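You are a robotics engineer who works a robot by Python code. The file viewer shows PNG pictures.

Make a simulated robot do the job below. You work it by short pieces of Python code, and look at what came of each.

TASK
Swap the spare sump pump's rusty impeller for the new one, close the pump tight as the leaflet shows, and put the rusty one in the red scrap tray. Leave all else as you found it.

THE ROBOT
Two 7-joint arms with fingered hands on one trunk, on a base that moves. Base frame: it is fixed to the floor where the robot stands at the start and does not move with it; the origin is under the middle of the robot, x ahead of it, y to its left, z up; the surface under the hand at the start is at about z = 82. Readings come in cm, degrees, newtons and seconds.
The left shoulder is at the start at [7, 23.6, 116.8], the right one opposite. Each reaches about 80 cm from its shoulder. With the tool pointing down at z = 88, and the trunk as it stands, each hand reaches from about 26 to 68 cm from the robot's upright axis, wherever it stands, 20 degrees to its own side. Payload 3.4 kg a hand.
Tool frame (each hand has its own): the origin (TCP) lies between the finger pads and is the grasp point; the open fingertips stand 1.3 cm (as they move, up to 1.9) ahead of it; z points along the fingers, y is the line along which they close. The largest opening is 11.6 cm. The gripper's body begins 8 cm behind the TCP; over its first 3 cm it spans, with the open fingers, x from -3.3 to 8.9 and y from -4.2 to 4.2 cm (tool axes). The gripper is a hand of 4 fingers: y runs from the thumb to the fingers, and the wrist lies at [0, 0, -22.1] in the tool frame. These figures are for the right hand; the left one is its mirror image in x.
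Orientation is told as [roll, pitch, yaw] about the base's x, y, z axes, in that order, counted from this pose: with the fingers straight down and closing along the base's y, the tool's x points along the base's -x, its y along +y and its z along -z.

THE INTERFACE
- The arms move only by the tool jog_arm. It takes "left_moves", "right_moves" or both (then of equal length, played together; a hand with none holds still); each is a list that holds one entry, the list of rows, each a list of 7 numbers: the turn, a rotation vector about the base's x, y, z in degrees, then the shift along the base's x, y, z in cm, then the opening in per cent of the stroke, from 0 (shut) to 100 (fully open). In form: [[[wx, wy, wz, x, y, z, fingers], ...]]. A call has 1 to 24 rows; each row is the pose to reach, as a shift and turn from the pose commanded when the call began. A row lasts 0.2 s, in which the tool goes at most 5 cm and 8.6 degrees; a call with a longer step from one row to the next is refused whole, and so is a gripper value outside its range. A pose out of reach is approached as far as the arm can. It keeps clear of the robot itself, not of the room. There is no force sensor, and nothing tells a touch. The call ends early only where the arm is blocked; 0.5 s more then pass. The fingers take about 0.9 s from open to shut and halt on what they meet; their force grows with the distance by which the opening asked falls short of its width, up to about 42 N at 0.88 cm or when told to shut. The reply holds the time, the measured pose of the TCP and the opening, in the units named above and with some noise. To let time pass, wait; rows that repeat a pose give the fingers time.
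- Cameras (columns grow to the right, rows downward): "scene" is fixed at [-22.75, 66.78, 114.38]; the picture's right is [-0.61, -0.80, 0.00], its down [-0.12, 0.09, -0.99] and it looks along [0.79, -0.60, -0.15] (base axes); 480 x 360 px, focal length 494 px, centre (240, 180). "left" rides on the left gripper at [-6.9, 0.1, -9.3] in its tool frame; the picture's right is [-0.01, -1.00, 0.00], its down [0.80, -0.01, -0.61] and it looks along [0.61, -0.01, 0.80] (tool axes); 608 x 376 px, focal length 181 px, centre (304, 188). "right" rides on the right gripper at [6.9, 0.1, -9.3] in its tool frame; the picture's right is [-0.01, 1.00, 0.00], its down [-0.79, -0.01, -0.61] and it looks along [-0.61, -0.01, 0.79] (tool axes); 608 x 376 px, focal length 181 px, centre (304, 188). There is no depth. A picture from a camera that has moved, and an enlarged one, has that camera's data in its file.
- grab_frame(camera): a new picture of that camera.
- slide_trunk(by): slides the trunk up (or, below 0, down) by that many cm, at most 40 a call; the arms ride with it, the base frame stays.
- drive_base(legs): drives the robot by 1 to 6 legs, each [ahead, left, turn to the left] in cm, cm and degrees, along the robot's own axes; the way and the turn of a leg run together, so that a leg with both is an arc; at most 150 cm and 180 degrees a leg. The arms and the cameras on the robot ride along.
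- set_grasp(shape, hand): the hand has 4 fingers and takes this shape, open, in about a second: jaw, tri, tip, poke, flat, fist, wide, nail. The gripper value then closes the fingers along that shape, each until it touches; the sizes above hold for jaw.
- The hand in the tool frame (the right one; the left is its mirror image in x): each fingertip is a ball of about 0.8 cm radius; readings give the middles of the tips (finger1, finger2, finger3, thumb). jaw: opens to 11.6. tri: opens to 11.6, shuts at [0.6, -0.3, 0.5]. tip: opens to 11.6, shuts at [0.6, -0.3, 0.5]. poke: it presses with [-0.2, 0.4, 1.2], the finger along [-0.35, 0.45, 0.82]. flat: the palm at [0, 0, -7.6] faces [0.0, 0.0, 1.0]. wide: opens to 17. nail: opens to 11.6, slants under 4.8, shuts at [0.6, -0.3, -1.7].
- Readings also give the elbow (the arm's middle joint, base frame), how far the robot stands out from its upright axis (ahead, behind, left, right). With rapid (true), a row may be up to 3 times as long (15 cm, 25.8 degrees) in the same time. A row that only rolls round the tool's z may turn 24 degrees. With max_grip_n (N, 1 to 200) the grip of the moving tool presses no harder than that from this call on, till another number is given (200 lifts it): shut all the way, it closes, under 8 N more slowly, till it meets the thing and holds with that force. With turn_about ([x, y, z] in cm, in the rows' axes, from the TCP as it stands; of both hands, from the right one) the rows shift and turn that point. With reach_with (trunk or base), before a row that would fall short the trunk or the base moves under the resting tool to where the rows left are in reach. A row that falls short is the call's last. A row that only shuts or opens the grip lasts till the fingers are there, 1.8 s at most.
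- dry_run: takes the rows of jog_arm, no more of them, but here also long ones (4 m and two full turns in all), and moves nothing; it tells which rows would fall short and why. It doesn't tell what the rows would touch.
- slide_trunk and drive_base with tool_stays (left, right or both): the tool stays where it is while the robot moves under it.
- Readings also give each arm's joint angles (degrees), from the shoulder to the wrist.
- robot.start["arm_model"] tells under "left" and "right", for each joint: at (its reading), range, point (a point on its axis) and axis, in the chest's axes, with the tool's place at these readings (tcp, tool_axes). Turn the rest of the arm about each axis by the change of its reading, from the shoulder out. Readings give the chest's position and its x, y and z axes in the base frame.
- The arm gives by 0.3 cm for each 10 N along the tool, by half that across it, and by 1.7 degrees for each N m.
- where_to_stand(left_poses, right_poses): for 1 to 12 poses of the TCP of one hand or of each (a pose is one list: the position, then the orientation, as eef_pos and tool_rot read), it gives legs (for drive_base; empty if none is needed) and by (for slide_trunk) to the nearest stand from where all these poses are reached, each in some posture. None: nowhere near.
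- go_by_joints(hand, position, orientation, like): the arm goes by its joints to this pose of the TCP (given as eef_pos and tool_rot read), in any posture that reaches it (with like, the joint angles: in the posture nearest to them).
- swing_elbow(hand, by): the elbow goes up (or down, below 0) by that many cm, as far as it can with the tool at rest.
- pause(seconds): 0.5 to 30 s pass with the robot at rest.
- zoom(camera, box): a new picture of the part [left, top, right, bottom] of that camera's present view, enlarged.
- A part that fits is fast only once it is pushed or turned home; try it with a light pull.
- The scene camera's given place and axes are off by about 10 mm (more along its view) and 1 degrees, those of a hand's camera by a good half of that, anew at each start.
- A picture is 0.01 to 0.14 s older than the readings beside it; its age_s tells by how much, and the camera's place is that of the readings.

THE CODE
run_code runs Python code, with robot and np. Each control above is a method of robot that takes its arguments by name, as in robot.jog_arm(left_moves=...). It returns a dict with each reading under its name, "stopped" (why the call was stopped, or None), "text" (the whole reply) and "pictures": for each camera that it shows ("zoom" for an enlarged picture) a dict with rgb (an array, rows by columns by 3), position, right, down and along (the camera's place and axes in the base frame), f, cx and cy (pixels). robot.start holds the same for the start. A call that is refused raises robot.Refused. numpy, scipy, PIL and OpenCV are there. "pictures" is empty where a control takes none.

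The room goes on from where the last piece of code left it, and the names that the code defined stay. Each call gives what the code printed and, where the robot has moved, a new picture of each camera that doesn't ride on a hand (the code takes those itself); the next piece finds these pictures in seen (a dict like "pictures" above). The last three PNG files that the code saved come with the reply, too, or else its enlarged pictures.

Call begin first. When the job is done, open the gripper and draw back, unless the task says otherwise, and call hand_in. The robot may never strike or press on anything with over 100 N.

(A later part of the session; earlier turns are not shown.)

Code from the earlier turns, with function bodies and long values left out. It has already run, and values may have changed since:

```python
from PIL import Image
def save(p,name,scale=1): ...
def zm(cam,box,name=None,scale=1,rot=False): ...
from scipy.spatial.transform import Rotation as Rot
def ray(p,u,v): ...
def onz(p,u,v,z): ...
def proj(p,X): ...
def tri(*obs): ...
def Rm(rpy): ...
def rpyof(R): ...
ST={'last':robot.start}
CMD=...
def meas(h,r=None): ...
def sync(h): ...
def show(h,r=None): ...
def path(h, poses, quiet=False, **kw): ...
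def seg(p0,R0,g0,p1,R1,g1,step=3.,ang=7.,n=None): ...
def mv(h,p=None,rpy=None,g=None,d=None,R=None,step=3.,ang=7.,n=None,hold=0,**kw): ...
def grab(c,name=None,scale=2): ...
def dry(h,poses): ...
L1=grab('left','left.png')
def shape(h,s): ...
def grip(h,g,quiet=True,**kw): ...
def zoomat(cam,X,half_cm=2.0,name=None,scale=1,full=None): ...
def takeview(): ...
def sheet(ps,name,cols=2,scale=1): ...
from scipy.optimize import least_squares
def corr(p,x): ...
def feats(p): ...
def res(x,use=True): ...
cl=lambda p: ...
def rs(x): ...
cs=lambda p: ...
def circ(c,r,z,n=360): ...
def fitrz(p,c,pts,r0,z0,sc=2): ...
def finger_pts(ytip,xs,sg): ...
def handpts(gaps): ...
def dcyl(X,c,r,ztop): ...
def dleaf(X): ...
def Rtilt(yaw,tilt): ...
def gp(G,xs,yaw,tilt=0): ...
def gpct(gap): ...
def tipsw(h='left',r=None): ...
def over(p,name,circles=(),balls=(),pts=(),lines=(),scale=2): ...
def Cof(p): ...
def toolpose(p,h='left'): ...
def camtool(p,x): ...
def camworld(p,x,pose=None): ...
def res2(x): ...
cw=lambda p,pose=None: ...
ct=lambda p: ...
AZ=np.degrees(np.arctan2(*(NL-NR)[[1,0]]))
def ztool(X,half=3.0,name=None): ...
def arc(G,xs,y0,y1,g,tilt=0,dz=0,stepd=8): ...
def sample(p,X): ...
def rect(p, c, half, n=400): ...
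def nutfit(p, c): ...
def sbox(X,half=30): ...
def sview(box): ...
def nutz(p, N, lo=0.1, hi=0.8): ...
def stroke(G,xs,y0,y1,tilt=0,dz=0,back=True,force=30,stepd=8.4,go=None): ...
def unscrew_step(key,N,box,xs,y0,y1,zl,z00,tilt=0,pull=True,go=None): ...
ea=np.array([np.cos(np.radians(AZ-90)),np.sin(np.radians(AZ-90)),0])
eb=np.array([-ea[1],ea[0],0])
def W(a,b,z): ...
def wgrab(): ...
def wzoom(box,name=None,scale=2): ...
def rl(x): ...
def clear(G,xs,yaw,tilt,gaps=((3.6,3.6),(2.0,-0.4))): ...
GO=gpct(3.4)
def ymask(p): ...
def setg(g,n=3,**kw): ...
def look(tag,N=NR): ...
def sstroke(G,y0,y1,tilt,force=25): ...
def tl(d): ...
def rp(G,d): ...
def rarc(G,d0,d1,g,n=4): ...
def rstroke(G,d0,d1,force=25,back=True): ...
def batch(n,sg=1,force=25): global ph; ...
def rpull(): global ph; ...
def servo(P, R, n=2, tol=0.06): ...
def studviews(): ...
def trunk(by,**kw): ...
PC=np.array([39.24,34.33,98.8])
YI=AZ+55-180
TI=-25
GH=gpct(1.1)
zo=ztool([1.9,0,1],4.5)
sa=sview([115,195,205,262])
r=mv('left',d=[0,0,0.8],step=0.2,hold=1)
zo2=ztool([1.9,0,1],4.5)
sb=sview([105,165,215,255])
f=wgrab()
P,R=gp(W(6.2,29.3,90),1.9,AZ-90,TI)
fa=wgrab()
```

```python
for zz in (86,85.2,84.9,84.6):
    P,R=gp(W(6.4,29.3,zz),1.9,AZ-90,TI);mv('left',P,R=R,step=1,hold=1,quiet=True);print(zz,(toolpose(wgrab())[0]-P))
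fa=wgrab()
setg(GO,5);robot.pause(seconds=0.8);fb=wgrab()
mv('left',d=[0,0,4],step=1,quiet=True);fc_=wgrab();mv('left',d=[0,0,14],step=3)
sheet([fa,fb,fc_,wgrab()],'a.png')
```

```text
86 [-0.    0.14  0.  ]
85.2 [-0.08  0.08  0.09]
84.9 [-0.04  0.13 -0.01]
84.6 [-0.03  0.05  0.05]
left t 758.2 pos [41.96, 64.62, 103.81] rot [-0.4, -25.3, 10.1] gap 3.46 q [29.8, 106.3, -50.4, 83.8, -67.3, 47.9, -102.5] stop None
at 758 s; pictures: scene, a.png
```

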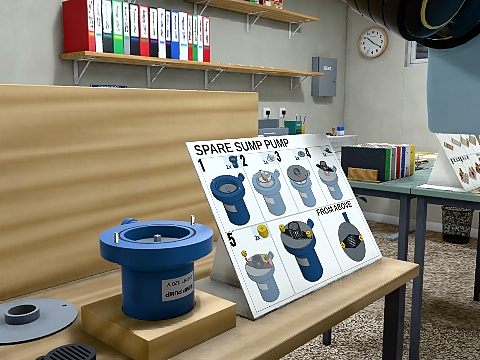

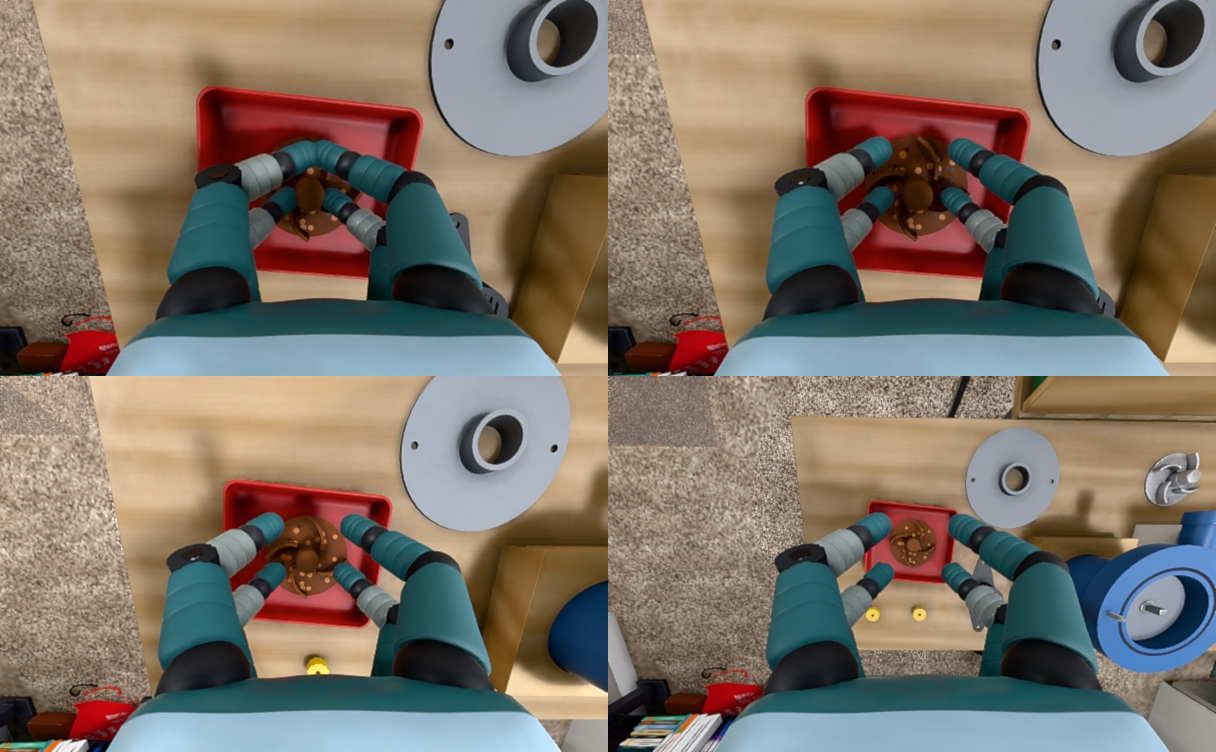

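```python
mv('left',W(2,14,108),[0,-25,0],quiet=True)
P,R=gp(W(0,0,103),1.9,YI,TI);mv('left',P,R=R,quiet=True)
P,R=gp(W(0,0,99.5),1.9,YI,TI);mv('left',P,R=R,hold=1)
sh1=zoomat('left',W(0,0,96),1.5);sh1w=zoomat('left',W(0,0,96),6)
shs=sview([115,205,195,265])
P,R=gp(W(0,0,101),1.9,YI,-42);mv('left',P,R=R,hold=1)
sh2=zoomat('left',W(0,0,96),1.5);sh2w=zoomat('left',W(0,0,96),6)
sheet([sh1,sh2,sh1w,sh2w],'a.png');save(shs,'b.png',2)
sheet([rect(cw(sh1),W(0,0,96.25),1.2,600),rect(cw(sh2),W(0,0,96.25),1.2,600)],'c.png')
```

```text
left t 762.8 pos [40.5, 33.7, 100.87] rot [-0.1, -25.1, -25.0] gap 3.46 q [22.1, 106.5, -40.5, 131.7, -94.7, 42.0, -79.2] stop None
left t 764.0 pos [40.24, 34.01, 102.79] rot [-0.3, -42.2, -24.9] gap 3.46 q [27.4, 118.7, -56.9, 137.1, -96.4, 11.9, -82.5] stop None
at 764 s; pictures: scene, a.png, b.png, c.png
```

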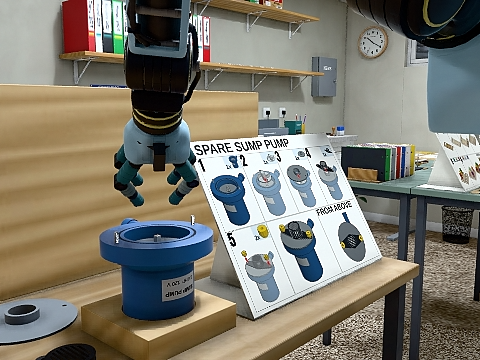

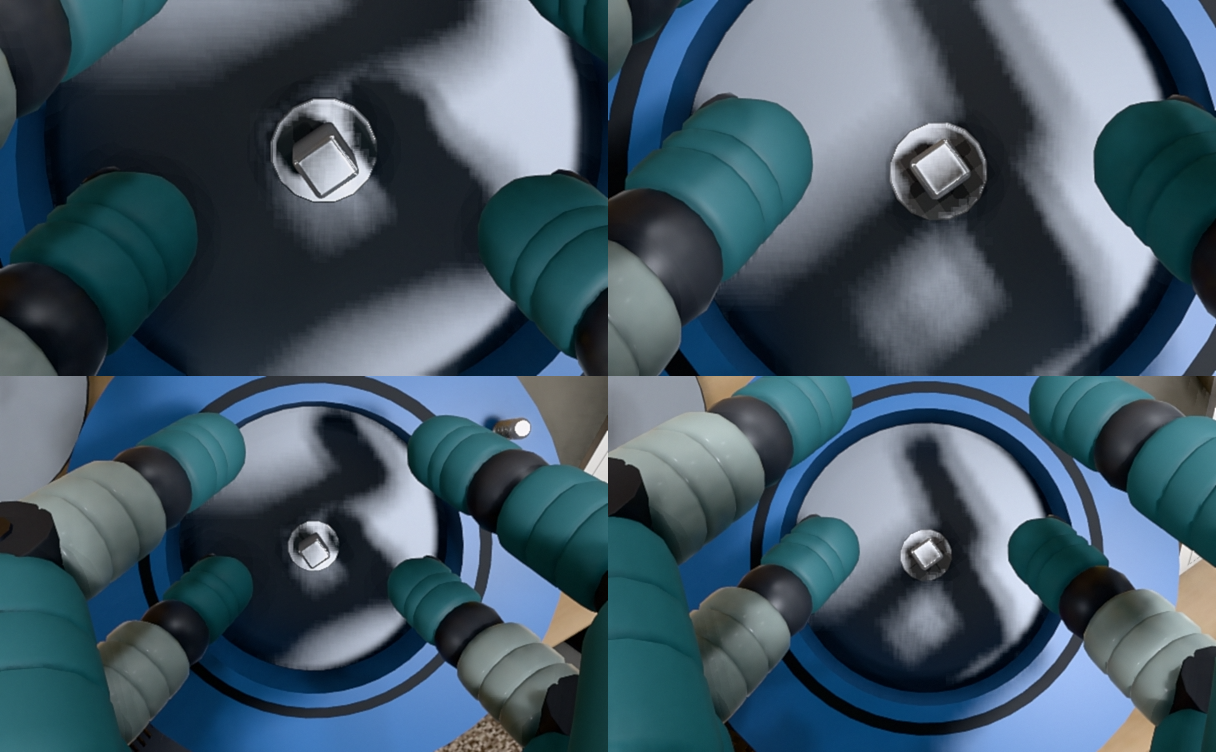

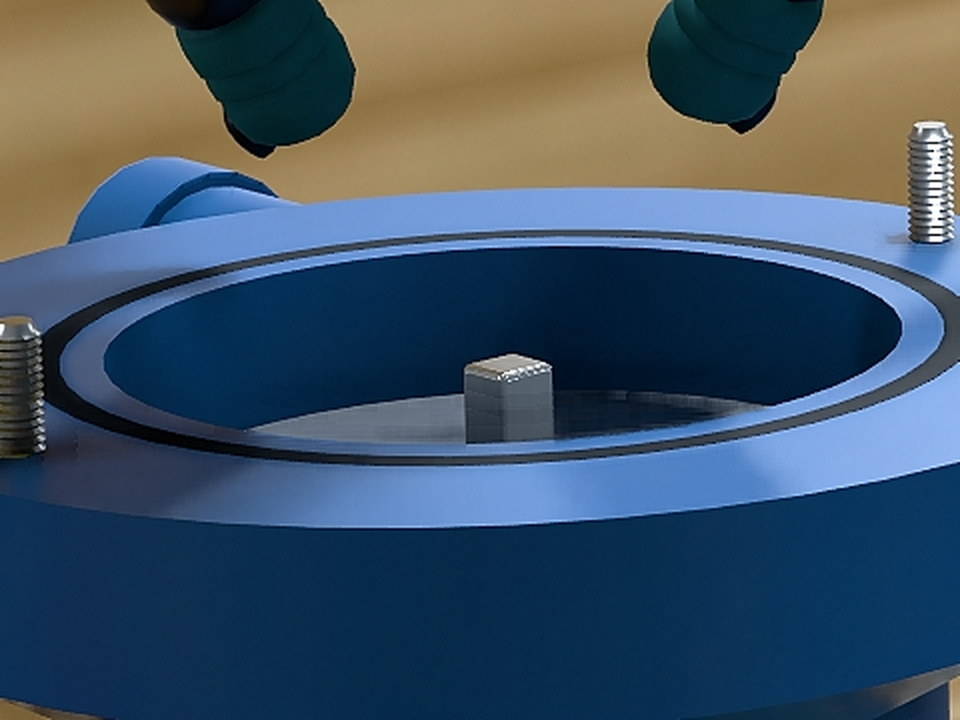

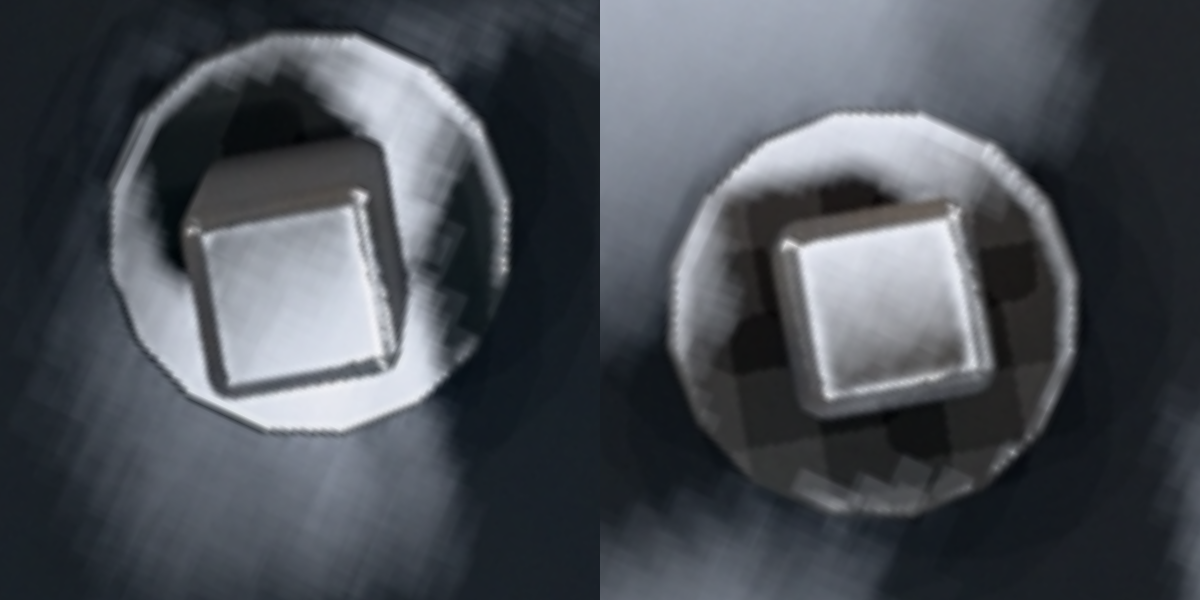

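```python
SHAZ=11.0
mv('left',W(6,-1,110),[0,-42,-30],hold=1)
n1=zoomat('left',np.array([60,22.2,83.5]),6,'a.png',2);f=wgrab();save(f,'b.png',2)
Image.fromarray(rect(cw(n1),np.array([60,22.2,83.85]),6,720)).save('c.png')
```

```text
left t 765.6 pos [45.12, 34.4, 110.2] rot [-0.5, -42.3, -29.4] gap 3.46 q [36.1, 112.0, -45.1, 127.1, -68.7, 32.5, -105.6] stop None
at 766 s; pictures: scene, a.png, b.png, c.png
```

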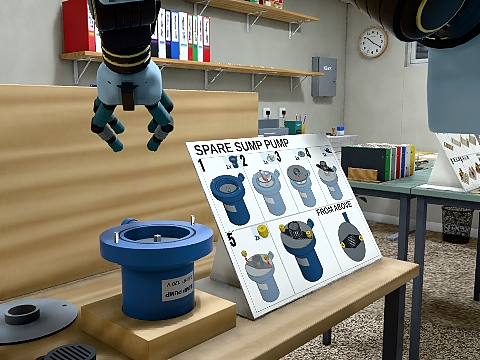

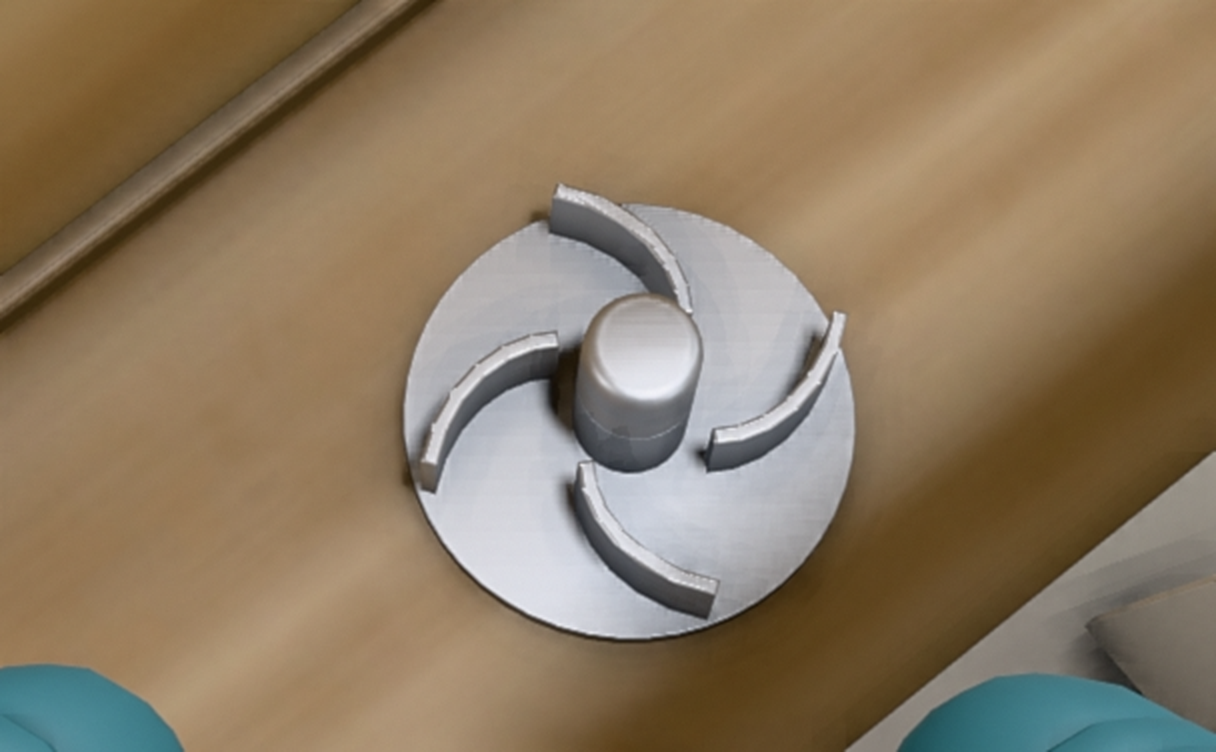

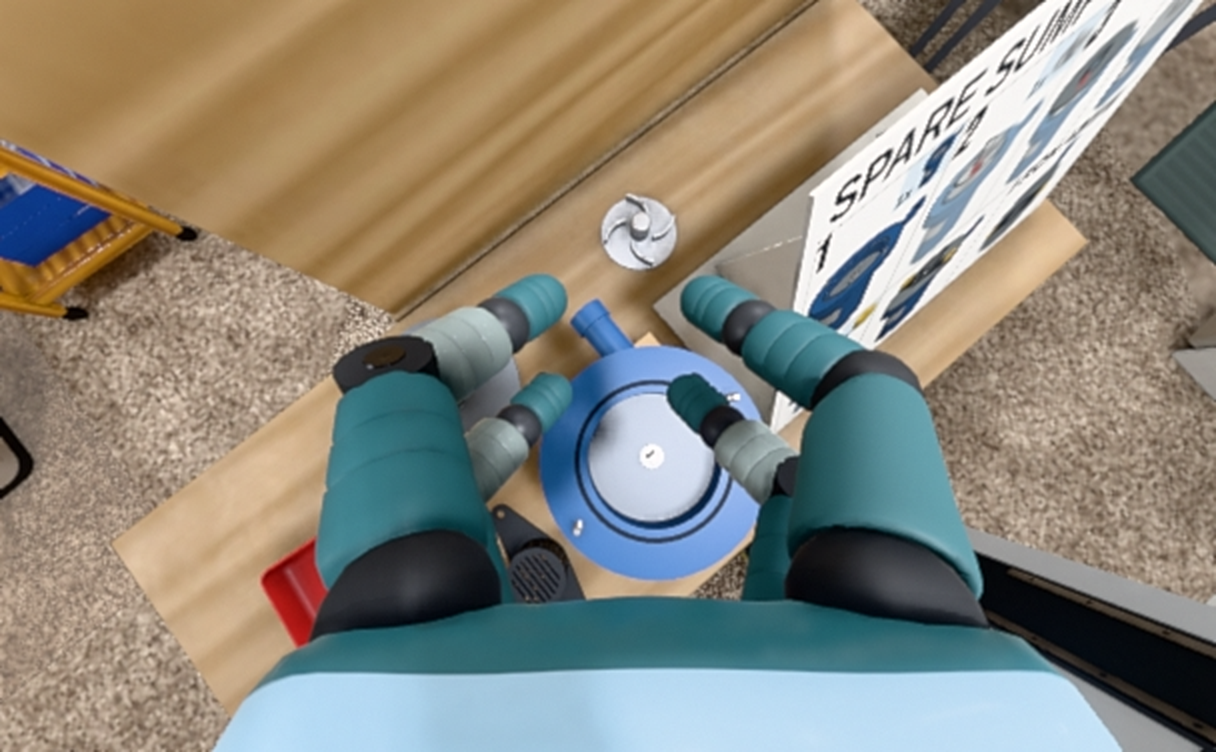

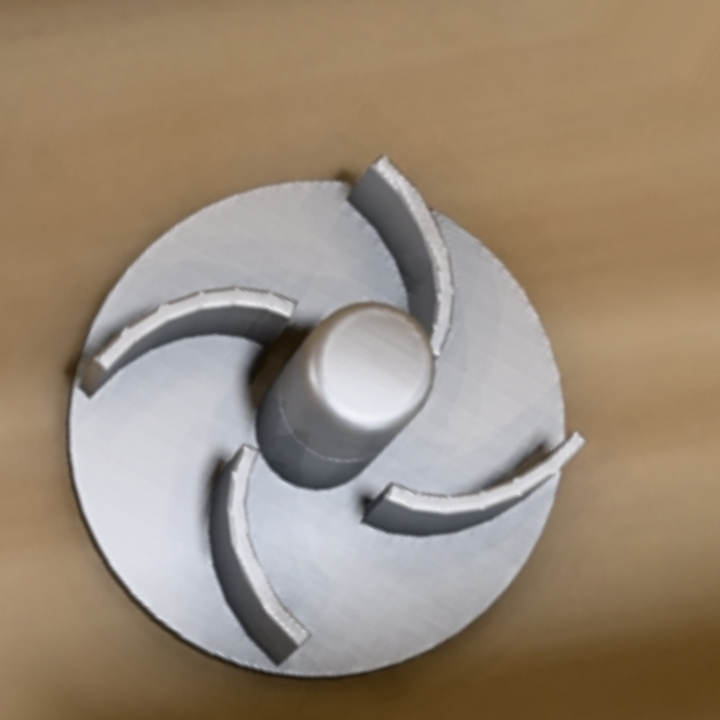

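```python
NI=np.array([59.35,22.5,84.5]);print((NI-PC)@ea,(NI-PC)@eb)
AM=robot.start['arm_model']['left']
def fk(q,chest):
    T=np.eye(4);pts=[]
    for i in range(7):
        p=np.array(AM['point'][i]);pts.append(T[:3,:3]@p+T[:3,3])
        a=np.array(AM['axis'][i]);Rr=Rot.from_rotvec(a/np.linalg.norm(a)*np.radians(q[i]-AM['at'][i])).as_matrix()
        M=np.eye(4);M[:3,:3]=Rr;M[:3,3]=p-Rr@p;T=T@M
    Rt=np.array(AM['tool_axes']).T
    return T[:3,:3]@np.array(AM['tcp'])+T[:3,3]+chest,T[:3,:3]@Rt,np.array(pts)+chest
r=ST['last'];P_,R_,pts=fk(r['left_joint angles'],np.array([0.3,0.17,126.5]));print(P_,rpyof(R_),r['left_eef_pos'],pts[3],r['left_elbow'])
lo,hi=np.array(AM['range']).T
def iks(P,R,chest,n=40):
    out=[];rg=np.random.default_rng(1)
    for k in range(n):
        q0=lo+(hi-lo)*rg.random(7)
        def f_(q):
            a,b,_=fk(q,chest);return np.r_[a-P,Rot.from_matrix(b@R.T).as_rotvec()*30]
        s=least_squares(f_,q0,bounds=(lo+3,hi-3),max_nfev=60)
        if s.cost<1e-3: out.append((s.x,fk(s.x,chest)[2][3]))
    return out
for nm,(P,R) in dict(far=gp(NI,1.9,-87,-22),near=gp(NI,-1.9,93,22)).items():
    o=iks(P,R,np.array([0.3,0.17,112.]),25);print(nm)
    for qq,el in sorted(o,key=lambda t:-t[1][2])[:10]: print('  ',np.round(qq),el)
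```

```text
17.81514833947558 -15.06590487300648
[ 45.09  34.3  110.44] [  0.05 -42.47 -29.84] [45.12, 34.4, 110.2] [  3.73  49.69 134.55] [3.69, 49.76, 134.49]
Traceback (most recent call last):
  File "code68", line 24, in <module>
    o=iks(P,R,np.array([0.3,0.17,112.]),25);print(nm)
  File "code68", line 20, in iks
    s=least_squares(f_,q0,bounds=(lo+3,hi-3),max_nfev=60)
ValueError: Initial guess is outside of provided bounds
at 766 s; pictures: none, as the robot has not moved
```

```python
def iks(P,R,chest,n=40):
    out=[];rg=np.random.default_rng(1)
    for k in range(n):
        q0=lo+4+(hi-lo-8)*rg.random(7)
        def f_(q):
            a,b,_=fk(q,chest);return np.r_[a-P,Rot.from_matrix(b@R.T).as_rotvec()*30]
        s=least_squares(f_,q0,bounds=(lo+3,hi-3),max_nfev=60,x_scale=30)
        if s.cost<1e-3: out.append((s.x,fk(s.x,chest)[2][3]))
    return out
for nm,(P,R) in dict(far=gp(NI,1.9,-87,-22),near=gp(NI,-1.9,93,22)).items():
    o=iks(P,R,np.array([0.3,0.17,112.]),30);print(nm)
    for qq,el in sorted(o,key=lambda t:-t[1][2])[:12]: print('  ',np.round(qq),el)
```

```text
far
   [ 108.  -15.  142.   61. -112.  -73.  -32.] [ 33.29  18.42 118.49]
   [108. -15. 141.  61.  69.  74. 148.] [ 33.28  18.18 118.3 ]
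   [ 105.  -18.  132.   61. -103.  -78.  -34.] [ 33.27  16.92 116.99]
   [  91.   38. -103.   61.  118.  -70.   20.] [ 30.38  38.14 111.68]
   [  89.   38. -101.   61.  116.  -71.   21.] [ 30.32  38.21 111.29]
   [ 85.  38. -93.  61. 110. -74.  22.] [ 30.17  38.33 110.03]
   [ 84.  38. -91.  61. 109. -74.  22.] [ 30.13  38.35 109.69]
   [ 79.  38. -83.  61. 103. -78.  23.] [ 29.97  38.29 108.23]
   [ 73.  37. -70.  61.  94. -83.  24.] [ 29.78  37.88 106.12]
   [ 60. -17.  43.  61. 156. 112. 163.] [ 31.34  17.66 100.59]
   [  56.   25.  -31.   61. -118.   99. -160.] [29.52 33.72 99.87]
near
   [109. -14. 144.  61.  66.  72. -32.] [ 33.29  18.82 118.78]
   [ 109.  -14.  143.   61. -113.  -72.  148.] [ 33.28  18.64 118.7 ]
   [ 106.  -17.  135.   61. -105.  -76.  147.] [ 33.28  17.3  117.44]
   [103. -20. 129.  61.  80.  79. -34.] [ 33.26  16.52 116.49]
   [103. -20. 129.  61. -99. -79. 146.] [ 33.25  16.4  116.35]
   [103. -20. 128.  61.  81.  80. -34.] [ 33.25  16.37 116.29]
   [  95.   37. -112.   61.  -55.   67.   18.] [ 30.57  37.8  113.12]
   [ 84.  38. -92.  61. -71.  74.  22.] [ 30.13  38.36 109.8 ]
   [ 83.  38. -89.  61. -73.  75.  22.] [ 30.08  38.36 109.36]
   [ 70.  36. -65.  61. -90.  85.  24.] [ 29.7   37.61 105.26]
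   [  64.   33.  -52.   61. -100.   90.   23.] [ 29.57  36.6  103.14]
   [  64.  -20.   52.   61.  -34. -110.  159.] [ 31.65  16.38 102.09]
at 766 s; pictures: none, as the robot has not moved
```

```python
mv('left',W(2,6,110),[0,0,30],g=gpct(3.1),quiet=True);mv('left',W(4,6,109),[0,15,93])
trunk(-11,tool_stays='left');print(ST['last']['left_elbow'])
YN=93;TN=22
way=[gp(W(17.8,2,105),-1.9,YN,TN),gp(NI+eb*3+[0,0,14],-1.9,YN,TN),gp(NI+[0,0,4],-1.9,YN,TN),gp(NI,-1.9,YN,TN)]
print(dry('left',way)['text'])
```

```text
left t 770.8 pos [42.0, 40.86, 109.16] rot [0.1, 14.7, 93.4] gap 3.23 q [-10.5, 117.5, -2.3, 99.9, -49.3, 70.8, 6.7] stop None
left t 773.1 pos [42.08, 40.9, 109.17] rot [0.1, 14.7, 93.4] gap 3.23 q [-4.5, 124.1, 3.5, 92.7, -41.6, 85.1, 6.5] stop None
[ 42.17  40.92 109.  ] [0.22, 0.17, 115.6] [39.67, -10.24, 128.65]
[10.96, 46.28, 130.65]
left hand would fall short: row 3, 4 (row 3: joint 1, 2 at its end (1 is at the shoulder); short by 4.7 cm and 0.0 degrees; another posture of the arm reaches the last pose; with reach_with the robot looks for a place from which the rows are in reach)
left fingertips at the last pose, as now bent (base frame): [[57.0, 22.4, 84.7], [57.2, 18.9, 86.2], [61.8, 19.2, 86.2], [61.7, 22.7, 84.7]]
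at 773 s; pictures: scene
```

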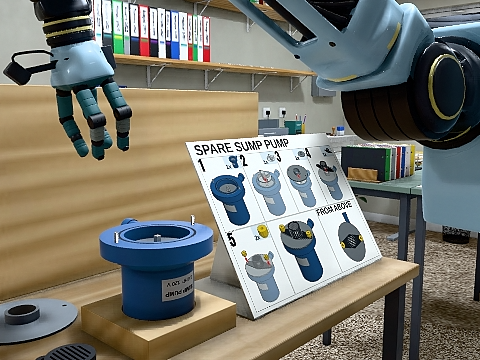

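```python
r=robot.swing_elbow(hand='left',by=-13);ST['last']=r;show('left');print(r['left_elbow'])
print(dry('left',way)['text'])
```

```text
left t 774.9 pos [42.07, 40.92, 109.12] rot [0.1, 14.7, 93.4] gap 3.23 q [-51.4, 100.1, 73.2, 92.7, -67.6, 106.1, 21.3] stop None
[13.55, 49.97, 119.67]
left hand would fall short: row 3, 4 (row 3: joint 1, 2 at its end (1 is at the shoulder); short by 4.7 cm and 0.0 degrees; another posture of the arm reaches the last pose; with reach_with the robot looks for a place from which the rows are in reach)
left fingertips at the last pose, as now bent (base frame): [[57.0, 22.4, 84.7], [57.2, 18.9, 86.2], [61.8, 19.2, 86.2], [61.7, 22.7, 84.7]]
at 775 s; pictures: scene
```

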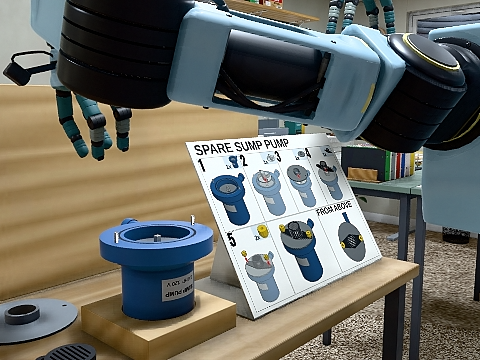

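```python
r=robot.slide_trunk(by=10);ST['last']=r;sync('left');sync('right')
mv('left',[36,46,119],[0,15,93]);print(ST['last']['left_elbow'])
q_=np.array(ST['last']['left_joint angles']);like=q_.copy();like[0]+=180;like[1]=180-like[1];like[2]-=180;print(like)
ch=np.array(ST['last']['chest position'])
print([fk(q_+(like-q_)*t,ch)[0] for t in np.linspace(0,1,7)])
```

```text
left t 778.0 pos [36.16, 46.04, 119.03] rot [-0.4, 15.2, 92.8] gap 3.23 q [-52.1, 87.5, 80.3, 96.9, -71.7, 114.6, 15.2] stop None
[8.84, 51.58, 126.1]
[127.9  92.5 -99.7  96.9 -71.7 114.6  15.2]
[array([ 35.99,  45.81, 119.27]), array([ 36.5 ,  45.12, 119.28]), array([ 36.78,  44.82, 119.55]), array([ 36.73,  44.96, 119.86]), array([ 36.44,  45.39, 119.98]), array([ 36.1 ,  45.78, 119.77]), array([ 35.98,  45.81, 119.27])]
at 778 s; pictures: scene
```

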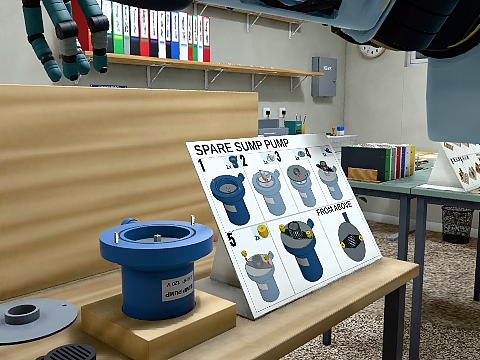

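```python
r=robot.go_by_joints(hand='left',position=[38,45,117],orientation=[0,15,93],like=[120,84,-100,95,-70,108,15]);ST['last']=r;show('left');print(r['left_elbow'],r['chest position'])
CMD['left']['p']=np.array([38,45,117.]);CMD['left']['R']=Rm([0,15,93])
mv('left',W(8,5,116),[0,20,93]);print(ST['last']['left_elbow'])
trunk(-9);print(ST['last']['left_elbow'])
print(dry('left',way)['text'])
```

```text
left t 782.0 pos [37.93, 45.04, 117.09] rot [0.1, 14.9, 93.0] gap 3.23 q [-53.8, 89.4, 77.2, 96.9, -71.9, 109.8, 15.6] stop None
[9.33, 50.88, 126.36] [0.28, 0.17, 125.47]
left t 783.5 pos [46.22, 40.67, 116.11] rot [0.3, 19.9, 93.2] gap 3.23 q [-50.1, 106.5, 60.4, 83.2, -60.9, 96.2, 13.6] stop None
[15.65, 49.1, 131.12]
left t 785.4 pos [46.21, 40.64, 107.3] rot [0.2, 20.0, 93.2] gap 3.23 q [-47.0, 107.2, 56.7, 82.9, -59.6, 95.5, 13.0] stop None
[ 46.28  40.61 107.  ] [0.21, 0.07, 116.64] [39.68, -10.37, 129.57]
[15.72, 49.02, 122.53]
left hand would fall short: row 3, 4 (row 3: joint 1, 2 at its end (1 is at the shoulder); short by 5.7 cm and 0.0 degrees; another posture of the arm reaches the last pose; with reach_with the robot looks for a place from which the rows are in reach)
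left fingertips at the last pose, as now bent (base frame): [[57.0, 22.3, 84.5], [57.2, 18.9, 86.0], [61.8, 19.1, 86.1], [61.7, 22.6, 84.6]]
at 785 s; pictures: scene
```

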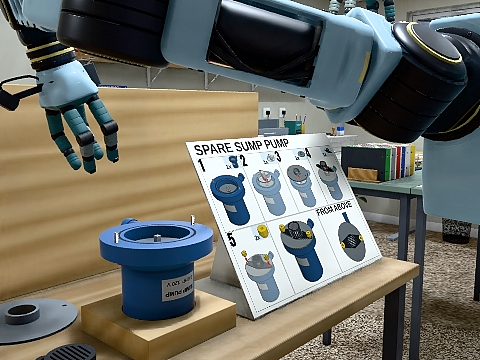

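```python
trunk(9)
mv('left',[33,45,112],[0,15,93]);print(ST['last']['left_elbow'])
r=robot.swing_elbow(hand='left',by=-8);ST['last']=r;show('left');print(r['left_elbow'],r['text'][:300])
```

```text
left t 787.0 pos [46.16, 40.58, 116.03] rot [0.2, 20.0, 93.2] gap 3.23 q [-47.1, 107.0, 56.7, 83.1, -59.7, 95.5, 13.1] stop None
[ 46.28  40.61 116.  ] [0.31, 0.16, 125.5] [39.81, -10.28, 138.67]
left t 788.6 pos [32.99, 44.93, 112.18] rot [-0.2, 15.2, 92.9] gap 3.23 q [-36.0, 73.4, 60.9, 110.0, -79.2, 113.1, 15.7] stop None
[4.91, 50.41, 120.55]
left t 789.4 pos [32.85, 45.03, 112.11] rot [0.0, 14.9, 93.1] gap 3.23 q [-31.3, 72.5, 57.3, 110.1, -80.5, 114.7, 16.0] stop None
[5.15, 50.27, 119.48] t: 789.4
left_eef_pos: [32.85, 45.03, 112.11]
left_tool_rot: [0.0, 14.9, 93.1]
left_finger_gap: 3.23
left_shape: jaw
left_fingertips: [[-1.83, 2.4, 0.49], [1.9, 2.26, 0.38], [1.93, -2.3, 0.41], [-1.94, -2.36, 0.4]]
left_joint angles: [-31.3, 72.5, 57.3, 110.1, -80.5, 114.7, 16.0]
left_elbow: [5.15,
at 789 s; pictures: scene
```

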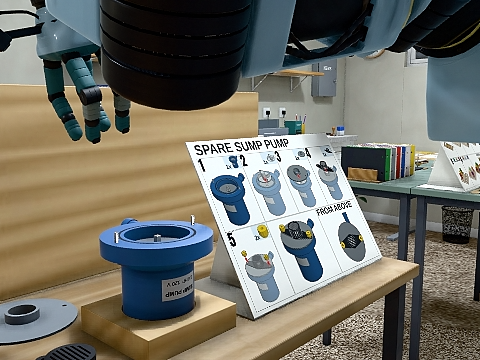

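```python
mv('left',[33,44,107],[0,22,93],quiet=True)
trunk(6,tool_stays='left');print(ST['last']['left_elbow'])
for x in (37,41,45):
    mv('left',[x,42,107]);print(ST['last']['left_elbow'])
    if ST['last']['left_joint angles'][1]>76:
        r=robot.swing_elbow(hand='left',by=-5);ST['last']=r;show('left');print(r['left_elbow'])
```

```text
left t 792.1 pos [33.01, 44.02, 107.07] rot [0.2, 22.1, 92.9] gap 3.23 q [-40.3, 65.6, 47.8, 108.7, -83.8, 98.5, 6.6] stop None
[ 33.  44. 107.] [0.19, 0.16, 131.48] [39.75, -10.23, 144.46]
[2.4, 49.44, 123.24]
left t 793.1 pos [36.86, 41.94, 107.23] rot [0.3, 22.1, 92.9] gap 3.23 q [-36.3, 76.2, 38.2, 104.9, -78.7, 90.4, 9.8] stop None
[6.2, 50.5, 126.13]
left t 794.2 pos [36.9, 41.9, 107.21] rot [0.2, 22.1, 92.9] gap 3.23 q [-16.0, 65.5, 27.3, 105.0, -88.5, 101.5, 11.1] stop None
[6.68, 49.2, 121.06]
left t 795.3 pos [41.01, 41.94, 107.14] rot [0.1, 22.2, 93.0] gap 3.23 q [2.2, 73.7, 4.6, 96.4, -83.6, 94.9, 10.3] stop None
[10.01, 49.87, 124.11]
left t 796.4 pos [44.92, 41.97, 107.12] rot [0.1, 22.2, 93.0] gap 3.23 q [24.6, 66.7, -12.1, 86.9, -90.0, 99.5, 9.1] stop None
[14.58, 48.53, 122.48]
at 796 s; pictures: scene
```

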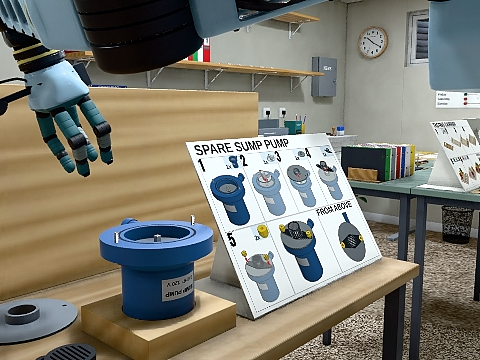

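```python
mv('left',W(12,4,106));print(ST['last']['left_elbow'])
mv('left',W(16,0,106));print(ST['last']['left_elbow'])
trunk(-6,tool_stays='left');print(ST['last']['left_elbow'])
print(dry('left',way[1:])['text'])
```

```text
left t 798.3 pos [50.4, 40.3, 106.02] rot [-0.1, 22.2, 93.0] gap 3.23 q [41.5, 55.1, -22.5, 73.5, -99.6, 102.1, 6.8] stop None
[20.06, 45.27, 120.84]
left t 799.4 pos [54.89, 37.03, 105.94] rot [0.0, 22.2, 93.0] gap 3.23 q [52.2, 45.7, -28.7, 63.2, -105.5, 102.1, 6.7] stop None
[24.45, 42.07, 121.24]
left t 801.0 pos [55.01, 37.06, 106.03] rot [-0.1, 22.1, 93.0] gap 3.23 q [58.2, 45.7, -27.2, 64.2, -105.5, 109.0, 9.7] stop None
[ 55.01  37.04 106.  ] [0.32, 0.2, 125.8] [39.83, -10.22, 138.69]
[25.34, 42.16, 117.27]
every row is in reach
left fingertips at the last pose, as now bent (base frame): [[57.0, 22.3, 84.5], [57.2, 18.9, 86.0], [61.8, 19.1, 86.1], [61.7, 22.6, 84.6]]
at 801 s; pictures: scene
```

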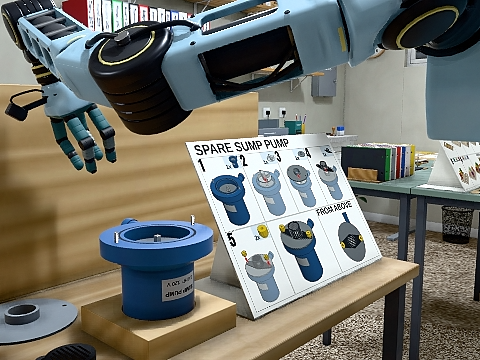

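```python
r=robot.swing_elbow(hand='left',by=14);ST['last']=r;show('left');print(r['left_elbow'])
P,R=gp(NI+eb*5+[0,0,17],-1.9,YN,TN);mv('left',P,R=R,step=2);print(ST['last']['left_elbow'])
trunk(-6);print(ST['last']['left_elbow'])
f=wgrab();over(cw(f),'a.png',[(NI,4.25,82.4),(NI,1.08,85.0)],pts=[NI])
```

```text
left t 803.2 pos [55.02, 37.05, 106.01] rot [-0.1, 22.2, 93.1] gap 3.23 q [113.0, 54.4, -126.7, 64.1, -47.7, 78.4, 2.6] stop None
[24.03, 44.76, 130.89]
left t 805.3 pos [58.52, 25.76, 102.65] rot [0.0, 22.1, 93.0] gap 3.23 q [105.9, 41.6, -123.2, 64.5, -46.9, 69.1, 12.9] stop None
[28.53, 39.88, 130.16]
left t 806.8 pos [58.5, 25.81, 96.66] rot [-0.1, 22.2, 93.0] gap 3.23 q [105.3, 41.9, -122.0, 64.5, -47.8, 69.4, 13.2] stop None
[58.59 25.86 96.68] [0.28, 0.09, 119.51] [39.77, -10.34, 132.45]
[28.8, 40.11, 123.63]
at 807 s; pictures: scene, a.png
```

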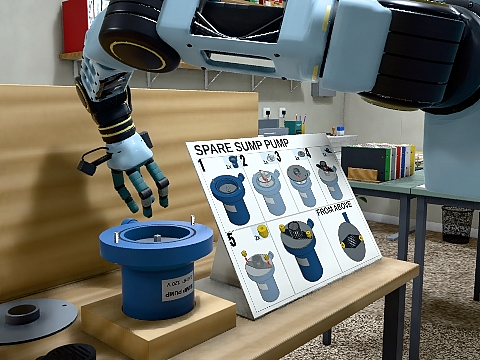

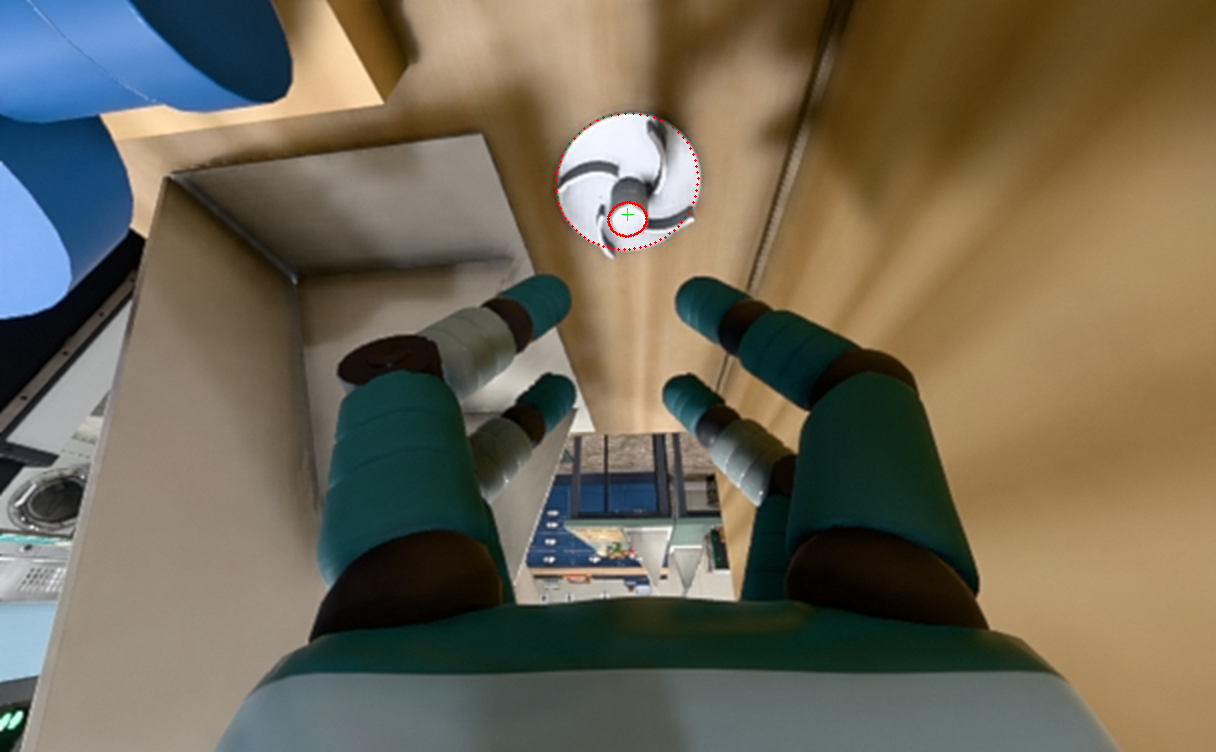

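```python
for uv in [(734,329),(758,324)]:
    X=onz(cw(L1),uv[0]/2,uv[1]/2,95.5);print((X-PC)@ea,(X-PC)@eb)
P,R=gp(NI+[0,0,11],-1.9,YN,TN);mv('left',P,R=R,step=1.5,quiet=True)
trunk(-5)
P,R=gp(NI+[0,0,2.6],-1.9,YN,TN);mv('left',P,R=R,step=1,hold=1);print(ST['last']['left_elbow'])
n2=zoomat('left',NI-[0,0,1],5);over(cw(n2),'a.png',[(NI,4.25,82.4),(NI,1.08,85.0)],pts=[NI])
```

```text
11.588896759240095 -1.5947447028048978
11.708784164672988 -4.221169963543581
left t 809.5 pos [59.37, 20.78, 91.77] rot [-0.1, 22.1, 93.0] gap 3.23 q [104.7, 36.0, -121.6, 64.1, -47.1, 67.1, 18.0] stop None
[59.43 20.93 91.68] [0.32, 0.04, 114.58] [39.84, -10.33, 127.55]
left t 810.8 pos [59.3, 20.82, 88.22] rot [0.0, 22.1, 93.0] gap 3.23 q [100.6, 35.5, -121.6, 63.2, -47.7, 63.8, 16.5] stop None
[30.5, 37.57, 117.52]
at 811 s; pictures: scene, a.png
```

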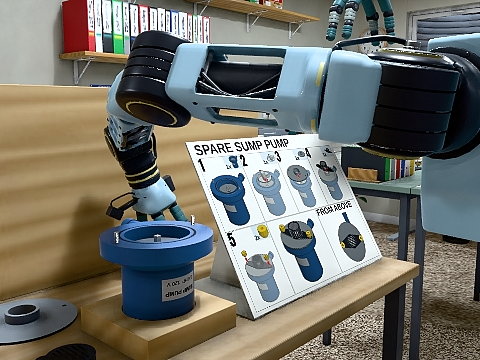

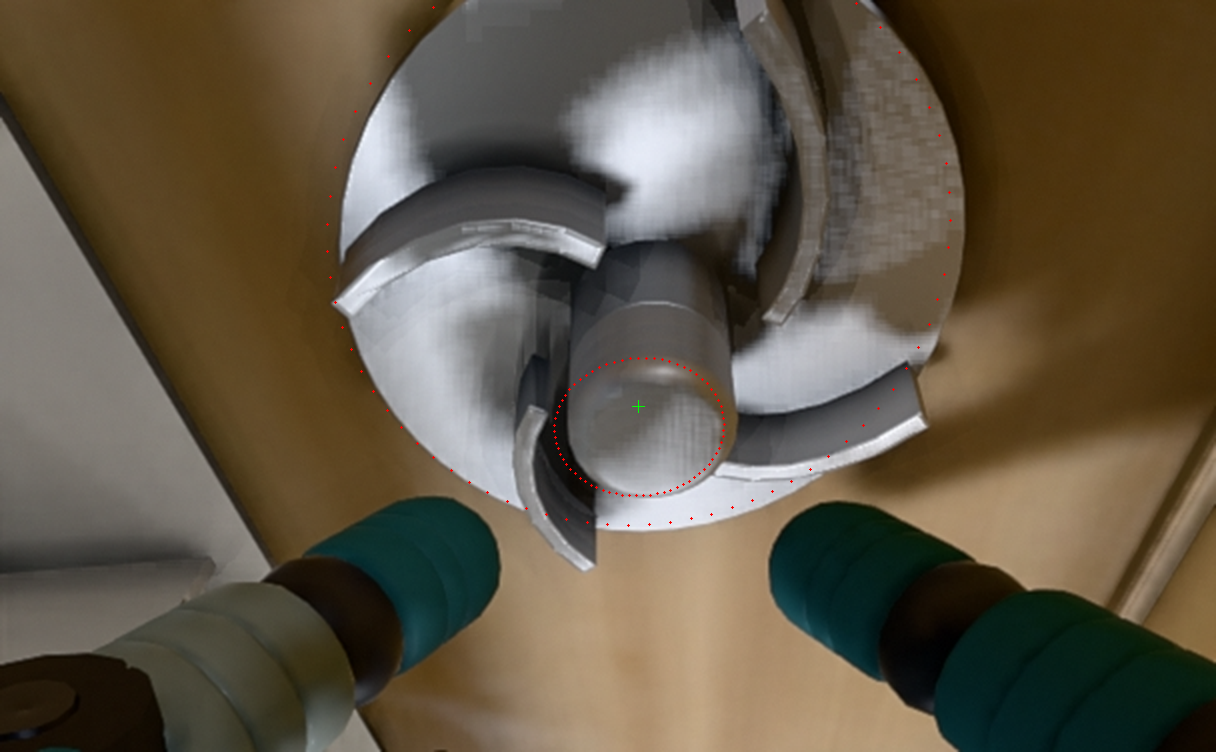

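```python
def vanefit(p,uvs,c0,az0,idx=None,rad=4.11,sc=2):
    def f_(x):
        r=[]
        for (u,v),k in zip(uvs,idx):
            a=np.radians(x[3]+90*k);r+=list(proj(p,x[:3]+rad*np.array([np.cos(a),np.sin(a),0]))*sc-[u,v])
        return r
    s=least_squares(f_,np.r_[c0,az0]);return s.x,np.round(s.fun,1)
x,e=vanefit(cw(n2),[(926,423),(758,20),(341,307),(590,569)],[59.35,22.5,83.85],-9,[0,1,2,3]);print(x,e)
NI=np.array([x[0],x[1],x[2]+0.62]);YN=89
P,R=gp(NI+[0,0,2.6],-1.9,YN,TN);mv('left',P,R=R,quiet=True)
P,R=gp(NI+[0,0,1.0],-1.9,YN,TN);servo(P,R)
mv('left',d=[0,0,-1.0],step=0.35,hold=1);print(tipsw(),NI)
n3=zoomat('left',NI-[0,0,1],5);over(cw(n3),'a.png',[(NI,4.25,82.4),(NI,1.08,85.0)],pts=[NI])
```

```text
[59.55 22.39 83.57 -8.98] [-0.9 -1.1  0.7 -0.9  1.1  1.6 -1.7  0.8]
at [59.49 20.82 86.45] err [-0.03  0.    0.08] [ 0.11 22.28 89.02]
left t 814.4 pos [59.49, 20.85, 85.27] rot [0.1, 22.3, 89.0] gap 3.23 q [95.5, 32.9, -120.1, 57.5, -47.3, 64.4, 9.9] stop None
[[57.12 22.4  84.13]
 [57.2  18.99 85.64]
 [61.76 18.87 85.62]
 [61.88 22.45 84.16]] [59.55 22.39 84.19]
at 814 s; pictures: scene, a.png
```

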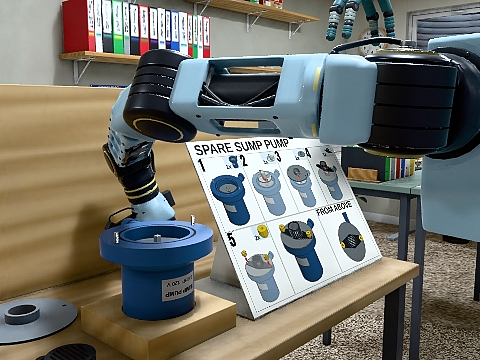

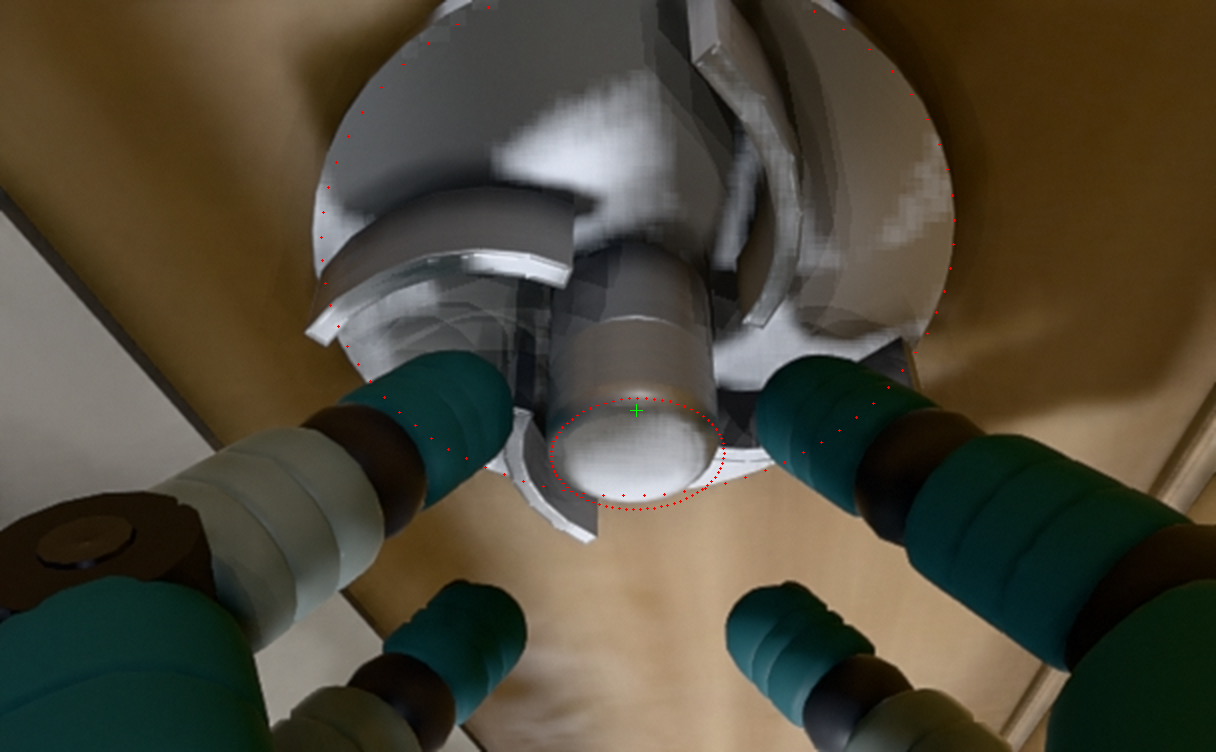

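```python
r=setg(GH,6,max_grip_n=25);robot.pause(seconds=0.5);r=setg(GH,1);show('left');print(r['left_fingertips'])
n4=ztool([-1.9,0,1.5],6)
r=mv('left',d=[0,0,1.5],step=0.3,hold=1);print(r['left_fingertips'])
n5=ztool([-1.9,0,1.5],6)
save(n4,'a.png',2);save(n5,'b.png',2)
```

```text
left t 817.8 pos [59.51, 20.88, 85.28] rot [0.1, 22.3, 89.0] gap 1.53 q [95.5, 33.0, -120.1, 57.6, -47.3, 64.4, 9.9] stop None
[[-1.91, 1.72, 0.48], [1.91, 0.42, 0.14], [1.9, -0.45, 0.09], [-1.86, -1.38, 0.28]]
left t 819.2 pos [59.41, 20.72, 86.9] rot [0.1, 22.3, 89.0] gap 1.53 q [97.4, 33.8, -119.9, 58.9, -47.6, 65.7, 10.9] stop None
[[-1.91, 1.72, 0.48], [1.91, 0.42, 0.14], [1.9, -0.45, 0.09], [-1.86, -1.38, 0.28]]
at 819 s; pictures: scene, a.png, b.png
```

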